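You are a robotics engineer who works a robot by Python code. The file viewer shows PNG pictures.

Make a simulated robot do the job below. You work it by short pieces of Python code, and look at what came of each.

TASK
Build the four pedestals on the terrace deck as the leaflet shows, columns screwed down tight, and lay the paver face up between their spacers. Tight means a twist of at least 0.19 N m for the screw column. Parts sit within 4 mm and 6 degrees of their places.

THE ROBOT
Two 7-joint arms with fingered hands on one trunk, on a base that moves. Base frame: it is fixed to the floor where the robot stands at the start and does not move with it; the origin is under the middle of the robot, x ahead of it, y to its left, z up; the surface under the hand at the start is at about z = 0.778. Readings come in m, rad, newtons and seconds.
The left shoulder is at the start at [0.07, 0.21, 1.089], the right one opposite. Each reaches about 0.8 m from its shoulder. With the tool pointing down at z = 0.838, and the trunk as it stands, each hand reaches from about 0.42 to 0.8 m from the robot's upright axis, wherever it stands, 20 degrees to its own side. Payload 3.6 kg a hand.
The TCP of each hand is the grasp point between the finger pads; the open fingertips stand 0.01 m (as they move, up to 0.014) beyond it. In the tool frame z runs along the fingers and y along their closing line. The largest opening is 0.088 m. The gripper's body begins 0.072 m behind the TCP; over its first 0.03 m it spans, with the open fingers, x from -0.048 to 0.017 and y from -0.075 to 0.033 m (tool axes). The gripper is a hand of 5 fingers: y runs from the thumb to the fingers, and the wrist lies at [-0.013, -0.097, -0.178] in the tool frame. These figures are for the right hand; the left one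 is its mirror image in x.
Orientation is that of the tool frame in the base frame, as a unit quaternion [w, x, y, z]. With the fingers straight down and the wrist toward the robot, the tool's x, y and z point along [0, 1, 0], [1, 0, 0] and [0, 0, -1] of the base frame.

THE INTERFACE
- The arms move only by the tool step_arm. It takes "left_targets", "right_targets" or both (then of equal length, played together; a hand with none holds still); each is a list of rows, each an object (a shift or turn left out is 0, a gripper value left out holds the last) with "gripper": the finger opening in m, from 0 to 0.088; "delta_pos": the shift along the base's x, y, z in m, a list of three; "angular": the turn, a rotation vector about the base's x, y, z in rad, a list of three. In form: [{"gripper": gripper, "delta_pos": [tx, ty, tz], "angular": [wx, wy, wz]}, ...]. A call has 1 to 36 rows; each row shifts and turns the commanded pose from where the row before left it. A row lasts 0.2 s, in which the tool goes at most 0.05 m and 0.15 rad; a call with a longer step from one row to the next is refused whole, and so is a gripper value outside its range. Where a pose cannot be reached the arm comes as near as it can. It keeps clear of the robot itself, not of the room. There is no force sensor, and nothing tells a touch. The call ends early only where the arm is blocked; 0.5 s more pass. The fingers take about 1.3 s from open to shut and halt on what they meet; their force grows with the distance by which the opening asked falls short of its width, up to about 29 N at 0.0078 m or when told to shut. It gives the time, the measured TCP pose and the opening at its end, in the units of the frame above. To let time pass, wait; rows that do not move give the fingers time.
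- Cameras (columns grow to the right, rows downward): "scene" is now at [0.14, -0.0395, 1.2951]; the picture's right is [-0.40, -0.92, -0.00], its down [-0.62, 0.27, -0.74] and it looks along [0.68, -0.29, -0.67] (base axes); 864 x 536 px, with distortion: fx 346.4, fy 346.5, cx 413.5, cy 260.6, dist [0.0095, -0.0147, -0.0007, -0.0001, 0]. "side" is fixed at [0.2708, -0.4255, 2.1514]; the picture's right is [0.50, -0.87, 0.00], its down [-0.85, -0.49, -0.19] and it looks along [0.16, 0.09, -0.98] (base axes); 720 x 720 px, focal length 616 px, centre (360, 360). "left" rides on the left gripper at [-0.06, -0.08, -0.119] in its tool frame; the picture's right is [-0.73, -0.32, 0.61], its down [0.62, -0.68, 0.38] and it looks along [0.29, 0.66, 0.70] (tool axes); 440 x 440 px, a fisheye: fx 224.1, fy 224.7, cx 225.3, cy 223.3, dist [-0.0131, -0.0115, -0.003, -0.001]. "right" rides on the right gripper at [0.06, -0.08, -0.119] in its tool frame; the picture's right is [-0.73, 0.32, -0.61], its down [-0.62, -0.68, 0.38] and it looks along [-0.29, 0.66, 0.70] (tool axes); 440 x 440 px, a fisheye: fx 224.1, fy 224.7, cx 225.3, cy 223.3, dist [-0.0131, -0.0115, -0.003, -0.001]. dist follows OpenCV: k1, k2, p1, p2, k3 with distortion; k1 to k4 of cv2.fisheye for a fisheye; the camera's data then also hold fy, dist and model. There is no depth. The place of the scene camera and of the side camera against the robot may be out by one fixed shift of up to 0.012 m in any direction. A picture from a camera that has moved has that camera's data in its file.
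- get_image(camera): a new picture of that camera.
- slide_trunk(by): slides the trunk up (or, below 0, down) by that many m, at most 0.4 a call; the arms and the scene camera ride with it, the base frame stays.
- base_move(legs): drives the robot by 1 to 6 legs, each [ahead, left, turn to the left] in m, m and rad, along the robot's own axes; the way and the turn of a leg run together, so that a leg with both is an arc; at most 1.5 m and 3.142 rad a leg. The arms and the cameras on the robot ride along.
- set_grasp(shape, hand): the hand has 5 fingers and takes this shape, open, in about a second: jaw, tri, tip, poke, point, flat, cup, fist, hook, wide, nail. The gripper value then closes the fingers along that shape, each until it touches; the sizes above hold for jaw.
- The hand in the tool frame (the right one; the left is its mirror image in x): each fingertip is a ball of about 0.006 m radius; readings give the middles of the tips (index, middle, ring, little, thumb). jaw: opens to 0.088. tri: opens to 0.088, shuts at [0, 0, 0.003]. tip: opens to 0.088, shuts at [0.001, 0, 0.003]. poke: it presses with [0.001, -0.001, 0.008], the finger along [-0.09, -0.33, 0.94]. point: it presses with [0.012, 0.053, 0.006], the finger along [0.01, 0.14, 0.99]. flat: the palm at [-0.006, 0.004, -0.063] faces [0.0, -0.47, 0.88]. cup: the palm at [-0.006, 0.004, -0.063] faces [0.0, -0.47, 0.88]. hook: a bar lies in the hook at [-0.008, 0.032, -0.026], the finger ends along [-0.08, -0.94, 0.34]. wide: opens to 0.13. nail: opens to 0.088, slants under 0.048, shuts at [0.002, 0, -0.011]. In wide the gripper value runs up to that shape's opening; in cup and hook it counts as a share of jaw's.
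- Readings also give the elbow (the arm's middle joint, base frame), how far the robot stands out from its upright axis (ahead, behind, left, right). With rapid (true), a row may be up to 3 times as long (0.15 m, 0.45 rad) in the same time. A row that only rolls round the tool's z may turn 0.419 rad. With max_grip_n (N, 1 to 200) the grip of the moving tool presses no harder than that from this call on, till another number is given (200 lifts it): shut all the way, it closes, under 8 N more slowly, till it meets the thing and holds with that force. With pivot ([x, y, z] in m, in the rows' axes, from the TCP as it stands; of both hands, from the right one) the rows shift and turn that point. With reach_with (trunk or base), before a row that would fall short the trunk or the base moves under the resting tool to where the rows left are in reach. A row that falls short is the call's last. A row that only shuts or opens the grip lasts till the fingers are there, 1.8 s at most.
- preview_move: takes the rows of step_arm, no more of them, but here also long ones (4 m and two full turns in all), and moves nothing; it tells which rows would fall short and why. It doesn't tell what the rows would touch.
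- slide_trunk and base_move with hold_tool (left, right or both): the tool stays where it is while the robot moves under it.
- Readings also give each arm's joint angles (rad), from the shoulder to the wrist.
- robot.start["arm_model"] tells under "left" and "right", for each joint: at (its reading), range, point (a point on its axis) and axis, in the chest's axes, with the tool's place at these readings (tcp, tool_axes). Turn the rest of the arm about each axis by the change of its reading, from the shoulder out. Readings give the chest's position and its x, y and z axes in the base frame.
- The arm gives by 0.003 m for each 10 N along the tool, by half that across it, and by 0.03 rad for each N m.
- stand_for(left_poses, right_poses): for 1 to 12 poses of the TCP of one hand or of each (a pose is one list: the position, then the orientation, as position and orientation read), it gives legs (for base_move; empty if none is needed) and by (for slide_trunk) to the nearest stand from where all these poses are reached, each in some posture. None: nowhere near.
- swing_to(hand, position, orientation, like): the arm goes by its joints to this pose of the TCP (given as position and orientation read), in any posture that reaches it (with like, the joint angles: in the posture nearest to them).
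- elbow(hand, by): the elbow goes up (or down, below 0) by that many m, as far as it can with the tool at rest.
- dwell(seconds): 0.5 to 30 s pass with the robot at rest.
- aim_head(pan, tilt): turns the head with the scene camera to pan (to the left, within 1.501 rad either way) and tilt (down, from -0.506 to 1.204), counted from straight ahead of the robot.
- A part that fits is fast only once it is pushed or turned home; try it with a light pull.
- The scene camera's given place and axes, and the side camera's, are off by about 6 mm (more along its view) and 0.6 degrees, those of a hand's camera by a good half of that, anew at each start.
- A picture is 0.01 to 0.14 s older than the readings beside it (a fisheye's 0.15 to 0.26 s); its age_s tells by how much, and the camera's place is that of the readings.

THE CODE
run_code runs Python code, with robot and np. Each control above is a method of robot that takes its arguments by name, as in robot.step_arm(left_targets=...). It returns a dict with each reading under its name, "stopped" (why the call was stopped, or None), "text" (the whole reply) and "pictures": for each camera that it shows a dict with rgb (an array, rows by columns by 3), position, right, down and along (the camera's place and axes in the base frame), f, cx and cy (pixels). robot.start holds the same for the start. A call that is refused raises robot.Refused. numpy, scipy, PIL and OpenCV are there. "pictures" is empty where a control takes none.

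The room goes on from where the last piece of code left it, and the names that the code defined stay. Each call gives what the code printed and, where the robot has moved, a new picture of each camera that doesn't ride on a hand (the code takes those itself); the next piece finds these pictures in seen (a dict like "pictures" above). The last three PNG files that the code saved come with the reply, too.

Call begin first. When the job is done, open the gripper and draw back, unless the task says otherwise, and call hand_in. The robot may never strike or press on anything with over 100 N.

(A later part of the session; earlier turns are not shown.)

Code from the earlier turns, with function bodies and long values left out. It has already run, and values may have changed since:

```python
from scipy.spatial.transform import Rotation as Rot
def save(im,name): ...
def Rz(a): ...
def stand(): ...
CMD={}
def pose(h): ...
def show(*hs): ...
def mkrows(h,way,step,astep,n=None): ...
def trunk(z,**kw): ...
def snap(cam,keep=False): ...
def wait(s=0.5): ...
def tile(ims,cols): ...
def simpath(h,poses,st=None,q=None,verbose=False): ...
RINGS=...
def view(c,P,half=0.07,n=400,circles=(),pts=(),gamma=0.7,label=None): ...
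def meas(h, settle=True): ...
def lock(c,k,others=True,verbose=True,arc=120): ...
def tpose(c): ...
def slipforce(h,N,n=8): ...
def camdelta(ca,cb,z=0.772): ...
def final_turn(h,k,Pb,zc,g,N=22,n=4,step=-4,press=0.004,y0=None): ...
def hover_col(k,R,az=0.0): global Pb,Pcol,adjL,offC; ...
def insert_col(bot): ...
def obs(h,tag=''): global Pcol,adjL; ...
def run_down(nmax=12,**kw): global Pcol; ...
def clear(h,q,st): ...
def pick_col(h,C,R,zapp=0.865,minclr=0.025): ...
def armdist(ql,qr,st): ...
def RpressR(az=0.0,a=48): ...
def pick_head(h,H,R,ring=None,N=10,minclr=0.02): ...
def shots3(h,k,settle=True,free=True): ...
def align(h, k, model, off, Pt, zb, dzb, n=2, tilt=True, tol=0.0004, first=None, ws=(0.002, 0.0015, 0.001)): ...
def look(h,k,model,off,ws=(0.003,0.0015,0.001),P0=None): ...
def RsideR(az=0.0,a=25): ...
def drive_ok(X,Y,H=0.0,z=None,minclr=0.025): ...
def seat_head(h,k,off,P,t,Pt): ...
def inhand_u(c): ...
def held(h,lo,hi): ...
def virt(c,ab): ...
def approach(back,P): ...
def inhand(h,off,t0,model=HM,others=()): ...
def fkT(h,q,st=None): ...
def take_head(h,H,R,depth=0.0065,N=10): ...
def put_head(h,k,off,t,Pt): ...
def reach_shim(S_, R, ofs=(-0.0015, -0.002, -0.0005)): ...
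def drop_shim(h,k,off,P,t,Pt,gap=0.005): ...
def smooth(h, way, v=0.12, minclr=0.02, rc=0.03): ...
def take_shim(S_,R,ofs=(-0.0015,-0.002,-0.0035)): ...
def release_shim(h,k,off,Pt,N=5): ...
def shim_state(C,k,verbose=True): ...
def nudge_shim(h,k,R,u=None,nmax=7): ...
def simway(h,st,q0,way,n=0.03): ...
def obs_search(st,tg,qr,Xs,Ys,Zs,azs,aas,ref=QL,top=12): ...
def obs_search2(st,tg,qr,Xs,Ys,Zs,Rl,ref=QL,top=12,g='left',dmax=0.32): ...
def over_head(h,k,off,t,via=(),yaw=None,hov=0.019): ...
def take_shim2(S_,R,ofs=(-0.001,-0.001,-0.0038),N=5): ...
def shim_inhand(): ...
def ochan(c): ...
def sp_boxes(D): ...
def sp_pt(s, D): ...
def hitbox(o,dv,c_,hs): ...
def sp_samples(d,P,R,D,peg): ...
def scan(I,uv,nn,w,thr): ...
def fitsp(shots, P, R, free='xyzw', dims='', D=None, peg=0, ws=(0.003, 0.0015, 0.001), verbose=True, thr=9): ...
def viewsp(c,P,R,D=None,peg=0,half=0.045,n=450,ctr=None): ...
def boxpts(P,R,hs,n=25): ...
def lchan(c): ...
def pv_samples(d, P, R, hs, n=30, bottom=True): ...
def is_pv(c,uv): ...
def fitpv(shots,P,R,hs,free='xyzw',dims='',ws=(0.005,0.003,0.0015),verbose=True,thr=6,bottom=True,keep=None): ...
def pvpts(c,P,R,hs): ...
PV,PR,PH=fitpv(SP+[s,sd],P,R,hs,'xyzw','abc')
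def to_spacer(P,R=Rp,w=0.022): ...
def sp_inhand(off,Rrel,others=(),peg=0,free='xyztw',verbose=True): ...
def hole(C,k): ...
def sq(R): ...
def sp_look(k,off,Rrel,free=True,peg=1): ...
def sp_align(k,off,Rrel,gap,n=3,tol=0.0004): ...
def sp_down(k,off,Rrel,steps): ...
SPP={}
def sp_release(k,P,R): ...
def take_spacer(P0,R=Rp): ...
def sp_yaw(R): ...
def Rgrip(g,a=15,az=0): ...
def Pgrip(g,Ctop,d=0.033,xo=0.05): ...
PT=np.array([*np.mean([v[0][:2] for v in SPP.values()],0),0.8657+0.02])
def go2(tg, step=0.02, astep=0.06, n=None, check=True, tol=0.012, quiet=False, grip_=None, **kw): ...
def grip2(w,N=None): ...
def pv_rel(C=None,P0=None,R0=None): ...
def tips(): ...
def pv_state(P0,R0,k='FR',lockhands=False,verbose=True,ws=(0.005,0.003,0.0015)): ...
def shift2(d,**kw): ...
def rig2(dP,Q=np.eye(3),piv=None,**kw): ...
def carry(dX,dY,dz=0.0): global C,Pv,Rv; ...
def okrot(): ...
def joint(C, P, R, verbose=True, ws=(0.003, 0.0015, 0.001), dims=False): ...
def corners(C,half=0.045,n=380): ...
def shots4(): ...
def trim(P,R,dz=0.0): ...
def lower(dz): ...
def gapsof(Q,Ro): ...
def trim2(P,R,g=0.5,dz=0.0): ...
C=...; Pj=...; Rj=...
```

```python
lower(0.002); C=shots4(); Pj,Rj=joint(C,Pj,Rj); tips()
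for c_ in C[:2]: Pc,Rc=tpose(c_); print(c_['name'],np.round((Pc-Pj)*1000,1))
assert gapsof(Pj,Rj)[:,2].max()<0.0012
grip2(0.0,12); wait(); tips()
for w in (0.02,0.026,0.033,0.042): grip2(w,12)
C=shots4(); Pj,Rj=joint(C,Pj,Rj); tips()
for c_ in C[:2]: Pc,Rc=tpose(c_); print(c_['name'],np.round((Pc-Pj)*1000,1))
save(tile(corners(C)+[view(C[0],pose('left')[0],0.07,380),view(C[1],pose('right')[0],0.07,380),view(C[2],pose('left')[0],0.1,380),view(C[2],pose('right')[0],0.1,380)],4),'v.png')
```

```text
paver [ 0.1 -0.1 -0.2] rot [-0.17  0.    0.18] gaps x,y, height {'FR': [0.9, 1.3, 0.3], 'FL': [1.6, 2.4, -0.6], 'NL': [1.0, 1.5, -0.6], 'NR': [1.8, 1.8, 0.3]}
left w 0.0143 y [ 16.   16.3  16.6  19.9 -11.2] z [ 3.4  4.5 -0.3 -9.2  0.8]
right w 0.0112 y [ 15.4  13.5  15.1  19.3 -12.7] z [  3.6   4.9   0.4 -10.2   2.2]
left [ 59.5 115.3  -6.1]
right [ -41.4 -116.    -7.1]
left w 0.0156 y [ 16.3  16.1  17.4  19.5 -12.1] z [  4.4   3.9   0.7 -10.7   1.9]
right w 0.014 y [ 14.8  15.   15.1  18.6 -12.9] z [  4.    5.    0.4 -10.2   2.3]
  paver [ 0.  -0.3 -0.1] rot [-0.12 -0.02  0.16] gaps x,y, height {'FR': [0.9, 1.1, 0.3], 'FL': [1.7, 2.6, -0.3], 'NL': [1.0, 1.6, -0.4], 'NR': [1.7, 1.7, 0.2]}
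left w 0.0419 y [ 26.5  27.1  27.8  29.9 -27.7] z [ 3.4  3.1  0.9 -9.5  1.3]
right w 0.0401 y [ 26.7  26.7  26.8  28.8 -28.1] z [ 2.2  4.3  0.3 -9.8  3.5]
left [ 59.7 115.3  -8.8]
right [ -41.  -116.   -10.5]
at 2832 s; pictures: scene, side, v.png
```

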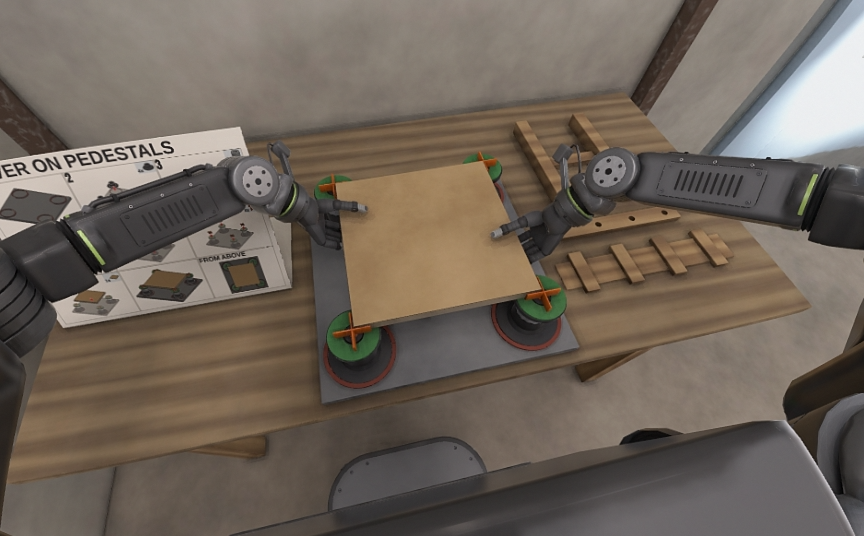

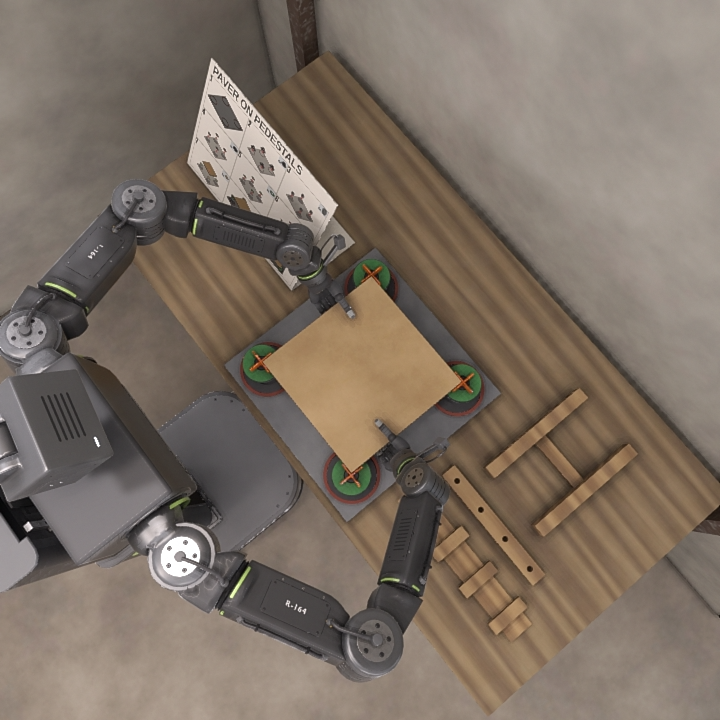

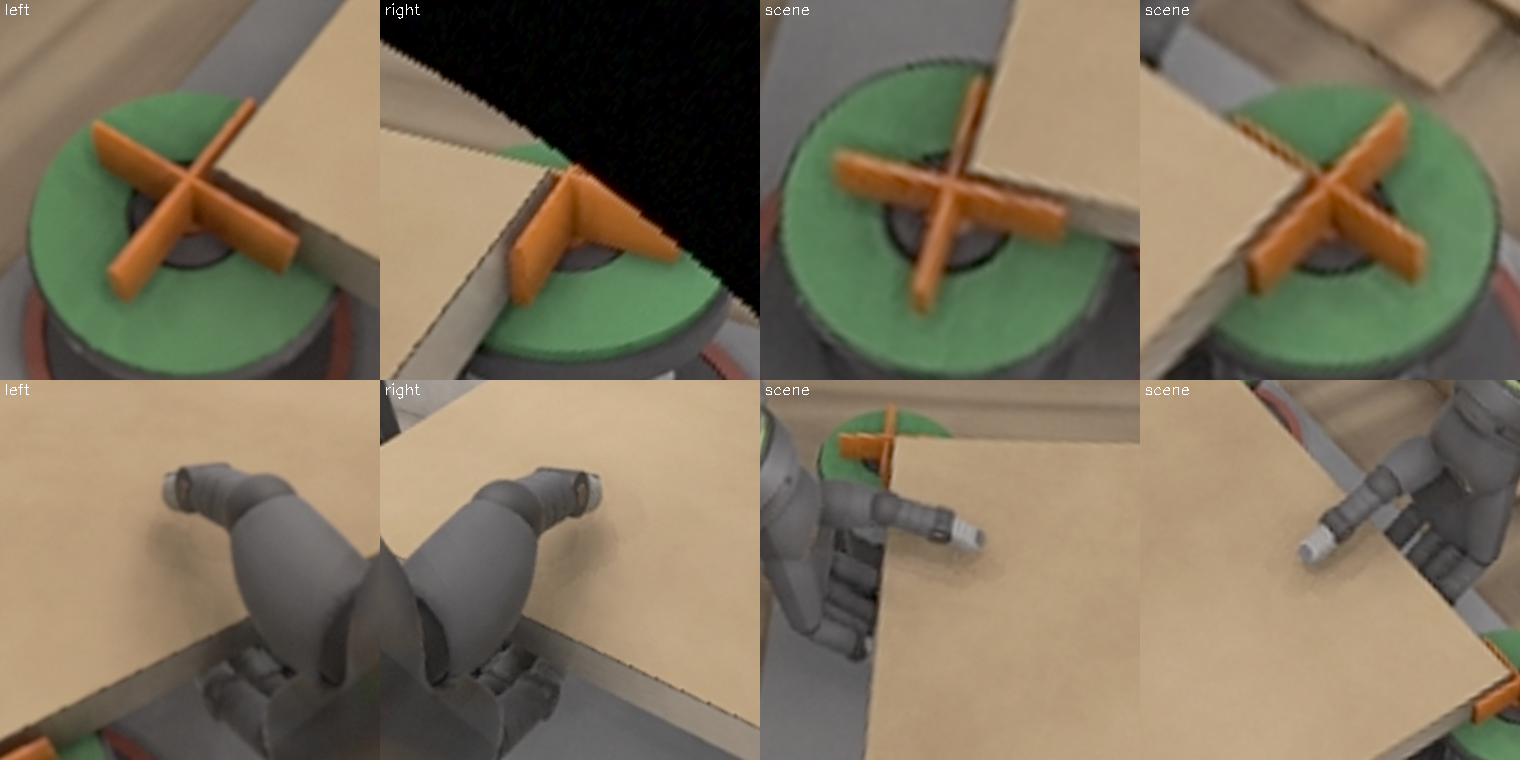

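```python
meas('left'); meas('right',settle=False); grip2(0.048,12)
L0=CMD['left'][0]; R0=CMD['right'][0]
wl=[(L0+[-0.04,0.006,-0.001],CMD['left'][1]),(L0+[-0.075,0.03,-0.001],CMD['left'][1]),(L0+[-0.085,0.066,-0.001],CMD['left'][1])]
wr=[(R0+[0.012,-0.015,0],CMD['right'][1]),(R0+[0.025,-0.04,0],CMD['right'][1]),(R0+[0.03,-0.066,0],CMD['right'][1])]
for g,w_ in (('left',wl),('right',wr)):
    sm=simpath(g,mkrows(g,w_,.01,.1)[1]); print(g,np.round(sm[0],3),round(sm[1],2)); assert sm[0][:2].min()>0.025
go2({'left':wl,'right':wr},step=0.01)
C=shots4(); Pj,Rj=joint(C,Pj,Rj)
for c_ in C[:2]: Pc,Rc=tpose(c_); print(c_['name'],np.round((Pc-Pj)*1000,1))
save(tile([C[0]['rgb'],C[1]['rgb']],2),'v.png')
```

```text
left [0.033 0.086 0.073] 0.58
right [0.414 0.08  0.073] 0.46
L [0.5182 0.046  0.8761] ypr [82.4 72.9 -7.9] w 0.0465 err mm [-2.5 -0.4  0.9] mrad [ 2  0 -2] q [ 1.24  0.87 -1.69  1.84  1.68 -0.75  2.35] clr [0.065 0.115 0.074]
R [ 0.5341 -0.3176  0.8747] ypr [-82.2  72.3   8.1] w 0.0469 err mm [ 0.1 -0.7  0.3] mrad [1 2 1] q [ 1.38  1.2  -1.85  1.47  2.25 -1.    1.48] clr [0.467 0.124 0.074]
  paver [ 0.  -0.2 -0.3] rot [-0.1  -0.01  0.21] gaps x,y, height {'FR': [0.8, 1.3, 0.1], 'FL': [1.8, 2.4, -0.4], 'NL': [0.9, 1.6, -0.5], 'NR': [1.8, 1.7, 0.0]}
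left [-26.  181.6 -10. ]
right [ -11.1 -183.1   -9.5]
at 2837 s; pictures: scene, side, v.png
```

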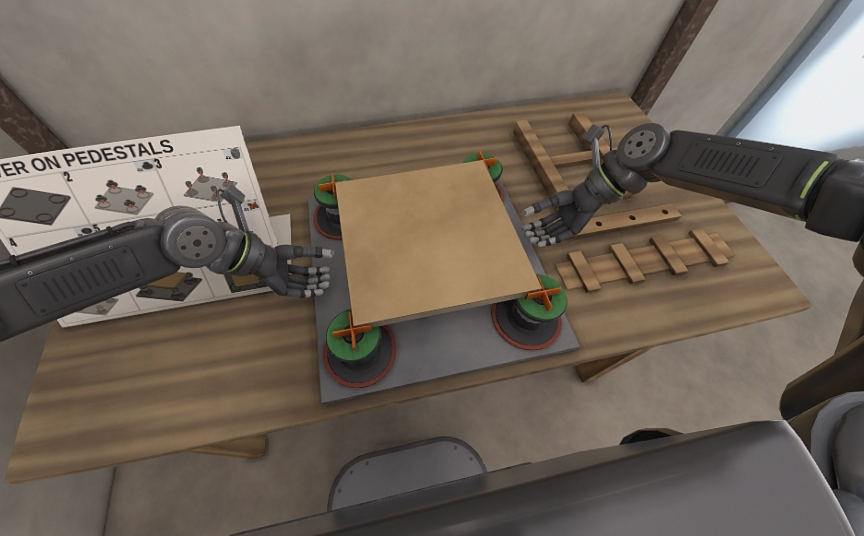

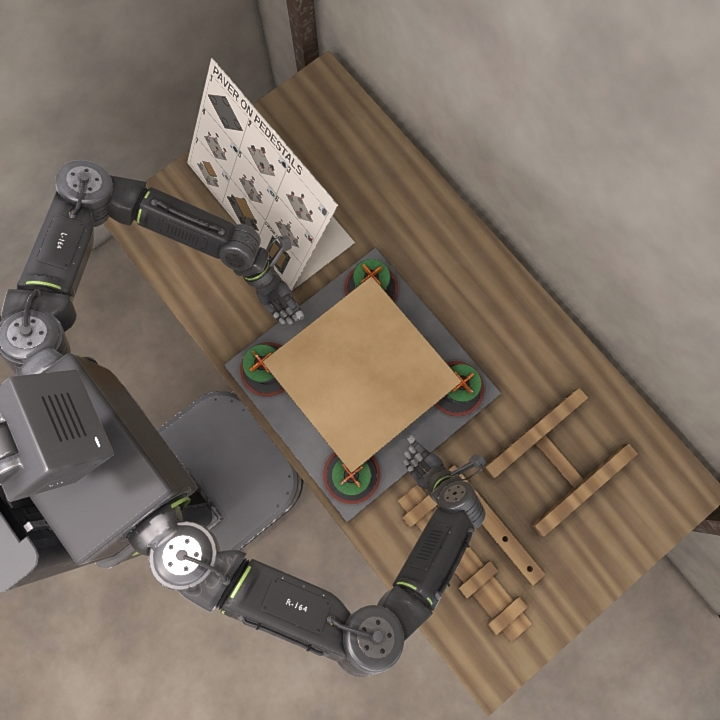

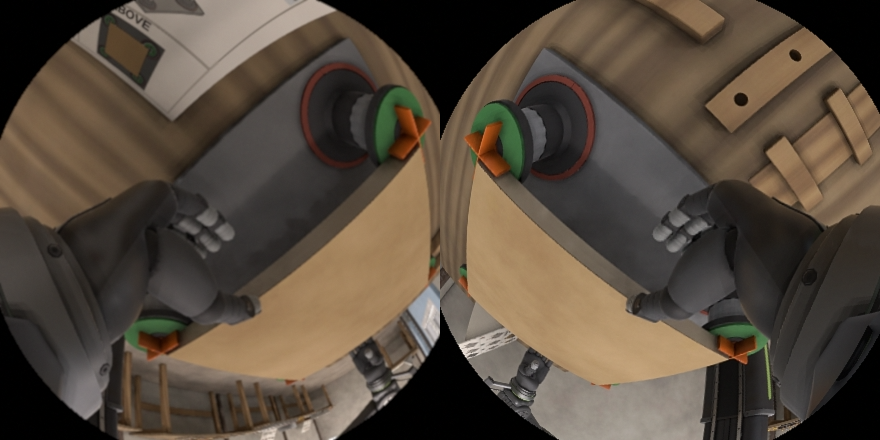

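```python
CL=C
trunk(stand()[3]+0.13); C1=shots4()
drive_ok(-0.13,-0.015); C2=shots4()
ims=[view(CL[0],SPP['FL'][0]+[0,0,-0.02],0.075,400),view(CL[1],SPP['FR'][0]+[0,0,-0.02],0.075,400),view(C2[0],SPP['NL'][0]+[0,0,-0.02],0.075,400),view(C2[1],SPP['NR'][0]+[0,0,-0.02],0.075,400)]
ims+=[view(C1[0],SPP['FL'][0],0.06,400),view(C1[1],SPP['FR'][0],0.06,400),view(C1[2],SPP['NL'][0],0.06,400),view(C1[2],SPP['NR'][0],0.06,400)]
save(tile(ims,4),'v.png')
for kk,cs in (('FL',[CL[0],C1[0]]),('FR',[CL[1],C1[1]]),('NL',[C2[0],C1[2]]),('NR',[C2[1],C1[2]])):
    cs=[lock(c_,kk,verbose=False) for c_ in cs]; P_,R_,_=fitsp(cs,*SPP[kk],'xyzw',ws=(0.002,0.001),verbose=False); print(kk,'spacer moved',np.round((P_-SPP[kk][0])*1000,1),'from ring',np.round((P_[:2]-RINGS[kk])*1000,1),'yaw',np.round(-np.degrees(Rot.from_matrix(sq(R_)).as_rotvec()[2]),1))
```

```text
stand [ 0.0557 -0.0156 -0.0021  1.3139]
drive clearance [0.124 0.197 0.204]
stand [-0.1248 -0.0155 -0.0035  1.3133] odo [-0.1272, 0.0337, -0.374]
FL spacer moved [-0.3  0.1  1. ] from ring [-1.5  0.6] yaw 0.5
FR spacer moved [-0.3  0.   0.4] from ring [-1.6 -0.3] yaw 0.9
NL spacer moved [0.1 0.  0.4] from ring [-0.8 -1. ] yaw -0.8
NR spacer moved [0.  0.2 0.4] from ring [-1.  -1.1] yaw -0.6
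at 2842 s; pictures: scene, side, v.png
```

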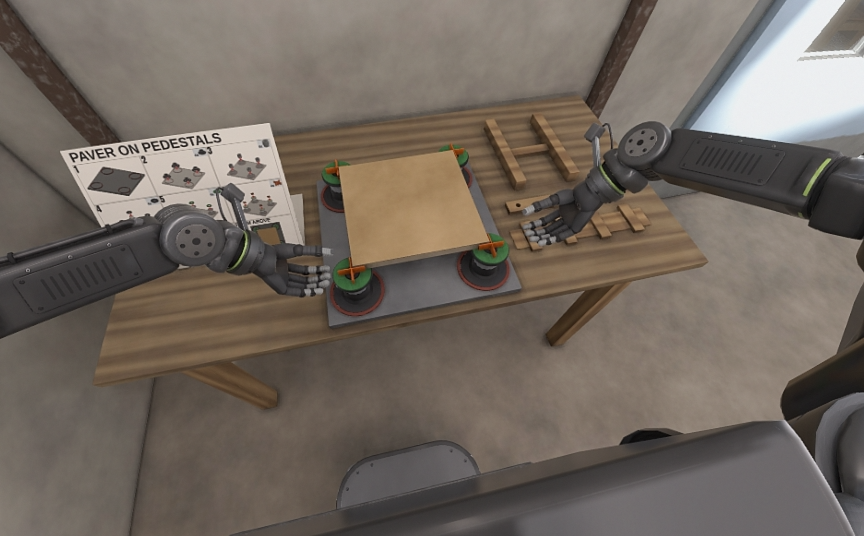

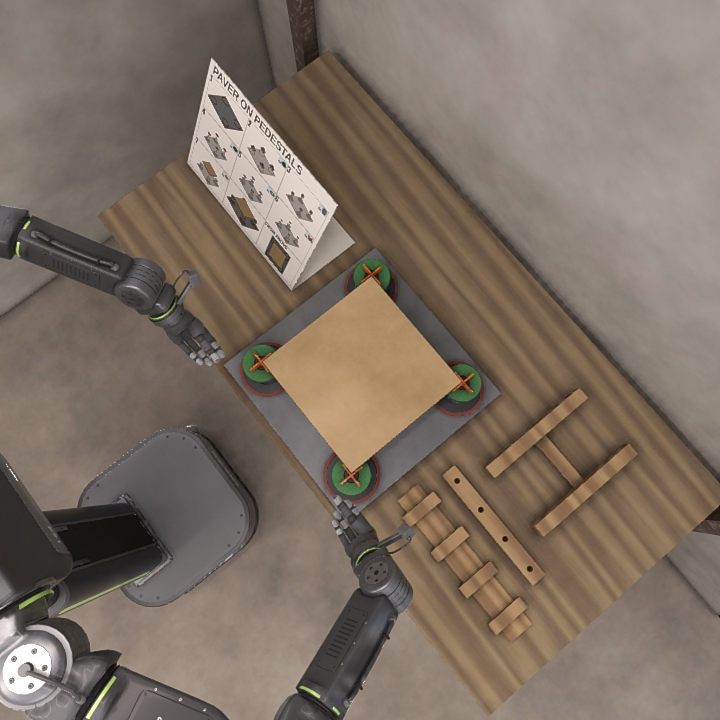

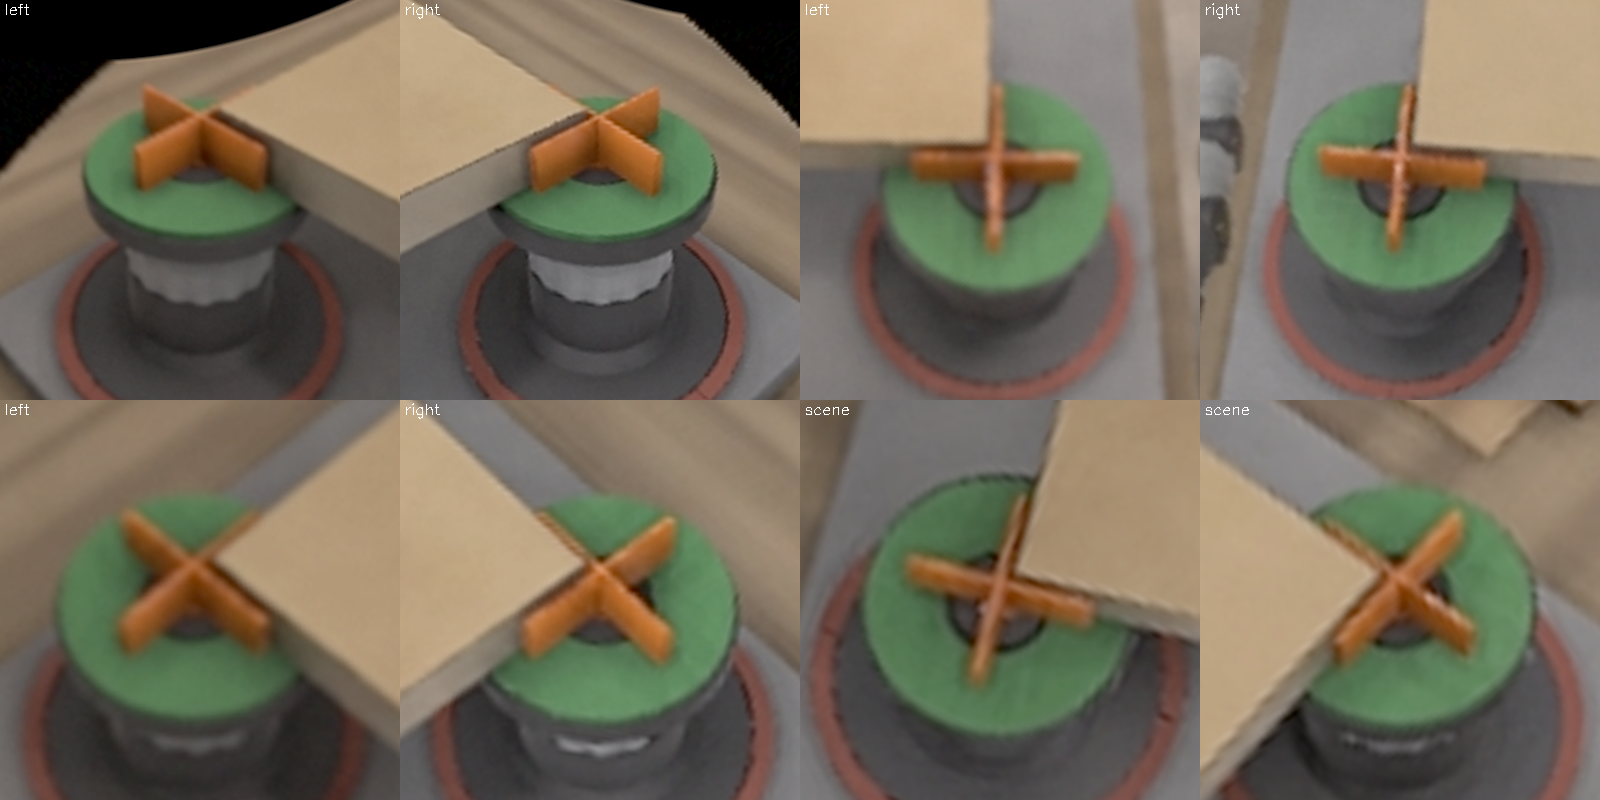

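```python
drive_ok(-0.33,-0.015); grip2(0.08,12); wait(8.0)
sd=snap('side'); s=lock(snap('scene'),'NL',verbose=False); lock(sd,'NL',verbose=False)
P_,R_,_=fitpv([s,sd],Pj,Rj,PH,'xyztw',ws=(0.003,0.0015)); print('from ring centre',np.round((P_[:2]-np.mean(list(RINGS.values()),0))*1000,1))
a=robot.start['pictures']['side']['rgb']
save(tile([np.ascontiguousarray(a),np.ascontiguousarray(sd['rgb'])],2),'v.png')
save(tile([view(C1[2],np.array([0.63,0.345,0.89]),0.25,750),view(s,PT-[0,0,0.04],0.3,750)],2),'v1.png'); show()
```

```text
drive clearance [0.281 0.204 0.204]
stand [-0.3248 -0.0152 -0.0004  1.3131] odo [-0.3102, 0.1073, -0.372]
  pv [ 0.5447 -0.1344  0.8865] rot deg [ 0.06 -0.02  0.28]  n [145, 113] inl 252 med 0.12
from ring centre [-1.2 -0.8]
L [0.137  0.0482 1.0051] ypr [82.4 73.  -8.1] w 0.0794 err mm [-1.5  0.2 -0.6] mrad [ 0 -1  0] q [ 1.26  0.87 -1.7   1.84  1.69 -0.74  2.35] clr [0.453 0.299 1.   ]
R [ 0.154  -0.3154  1.0053] ypr [-81.8  72.3   8.3] w 0.0809 err mm [ 1.1 -0.2 -0. ] mrad [0 1 3] q [ 1.41  1.2  -1.88  1.47  2.26 -1.    1.48] clr [0.648 0.289 1.   ]
at 2854 s; pictures: scene, side, v.png, v1.png
```

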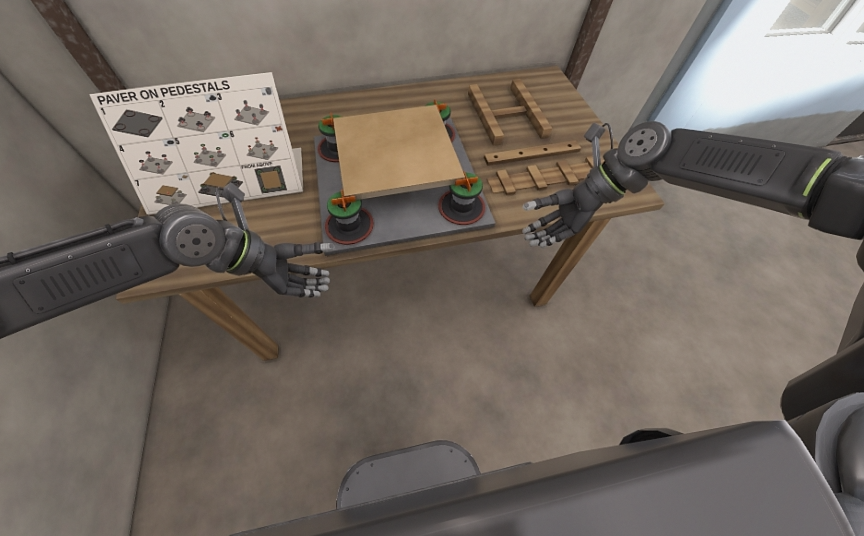

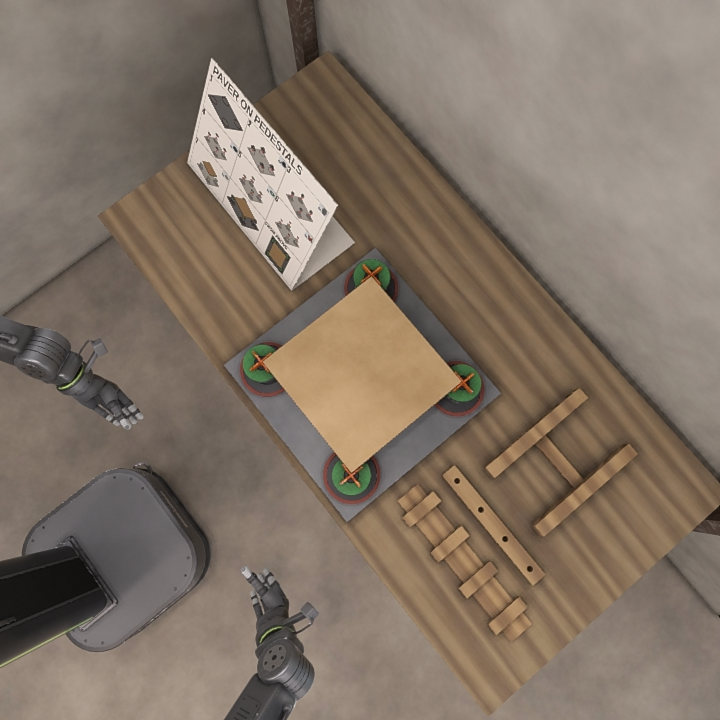

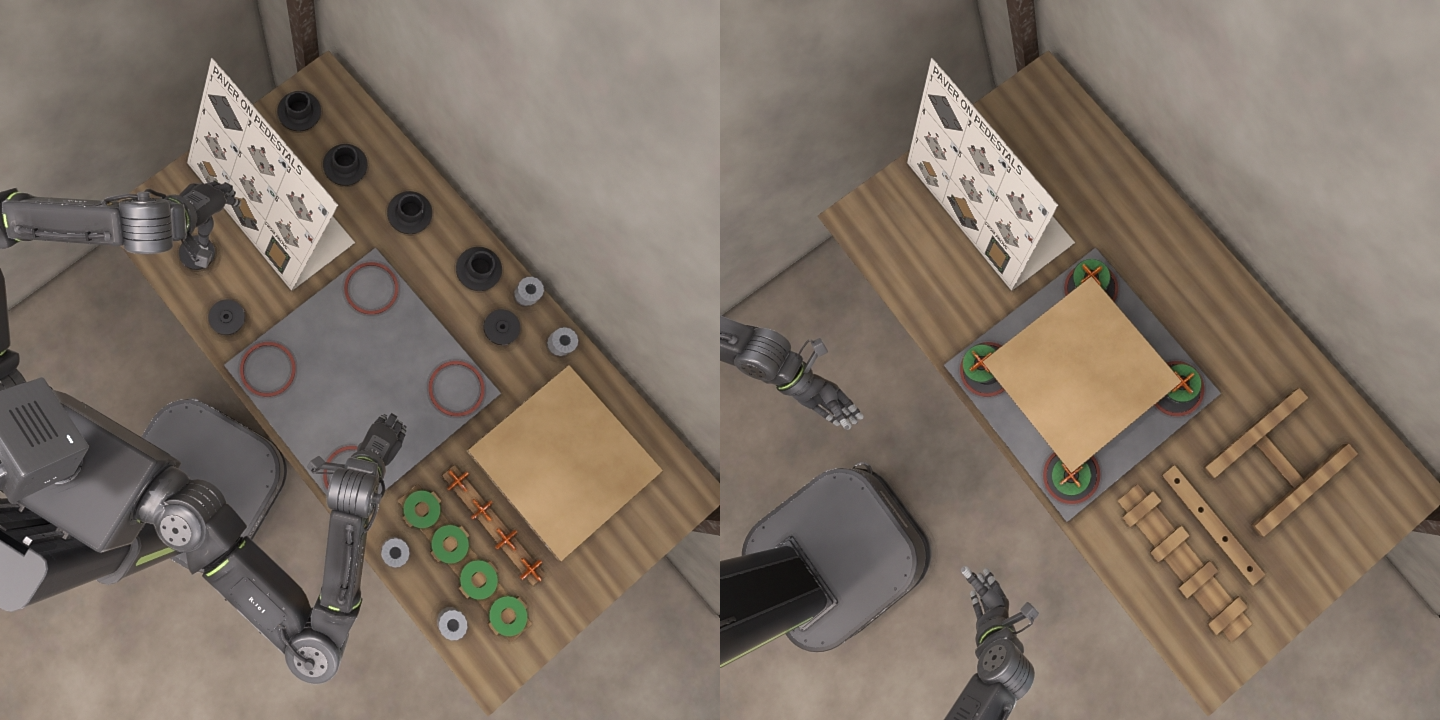

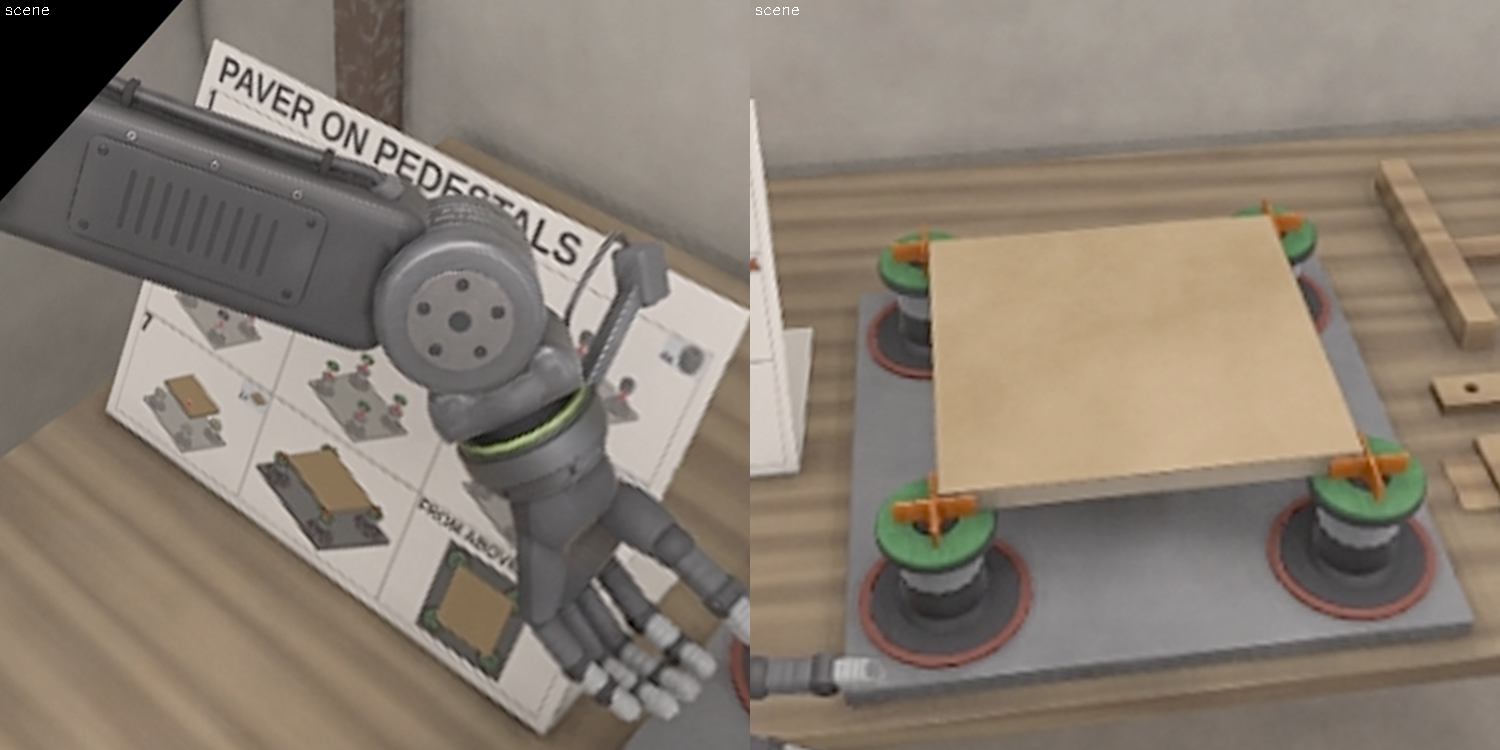

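Request:
hand_in()

```text
Handed in.
```

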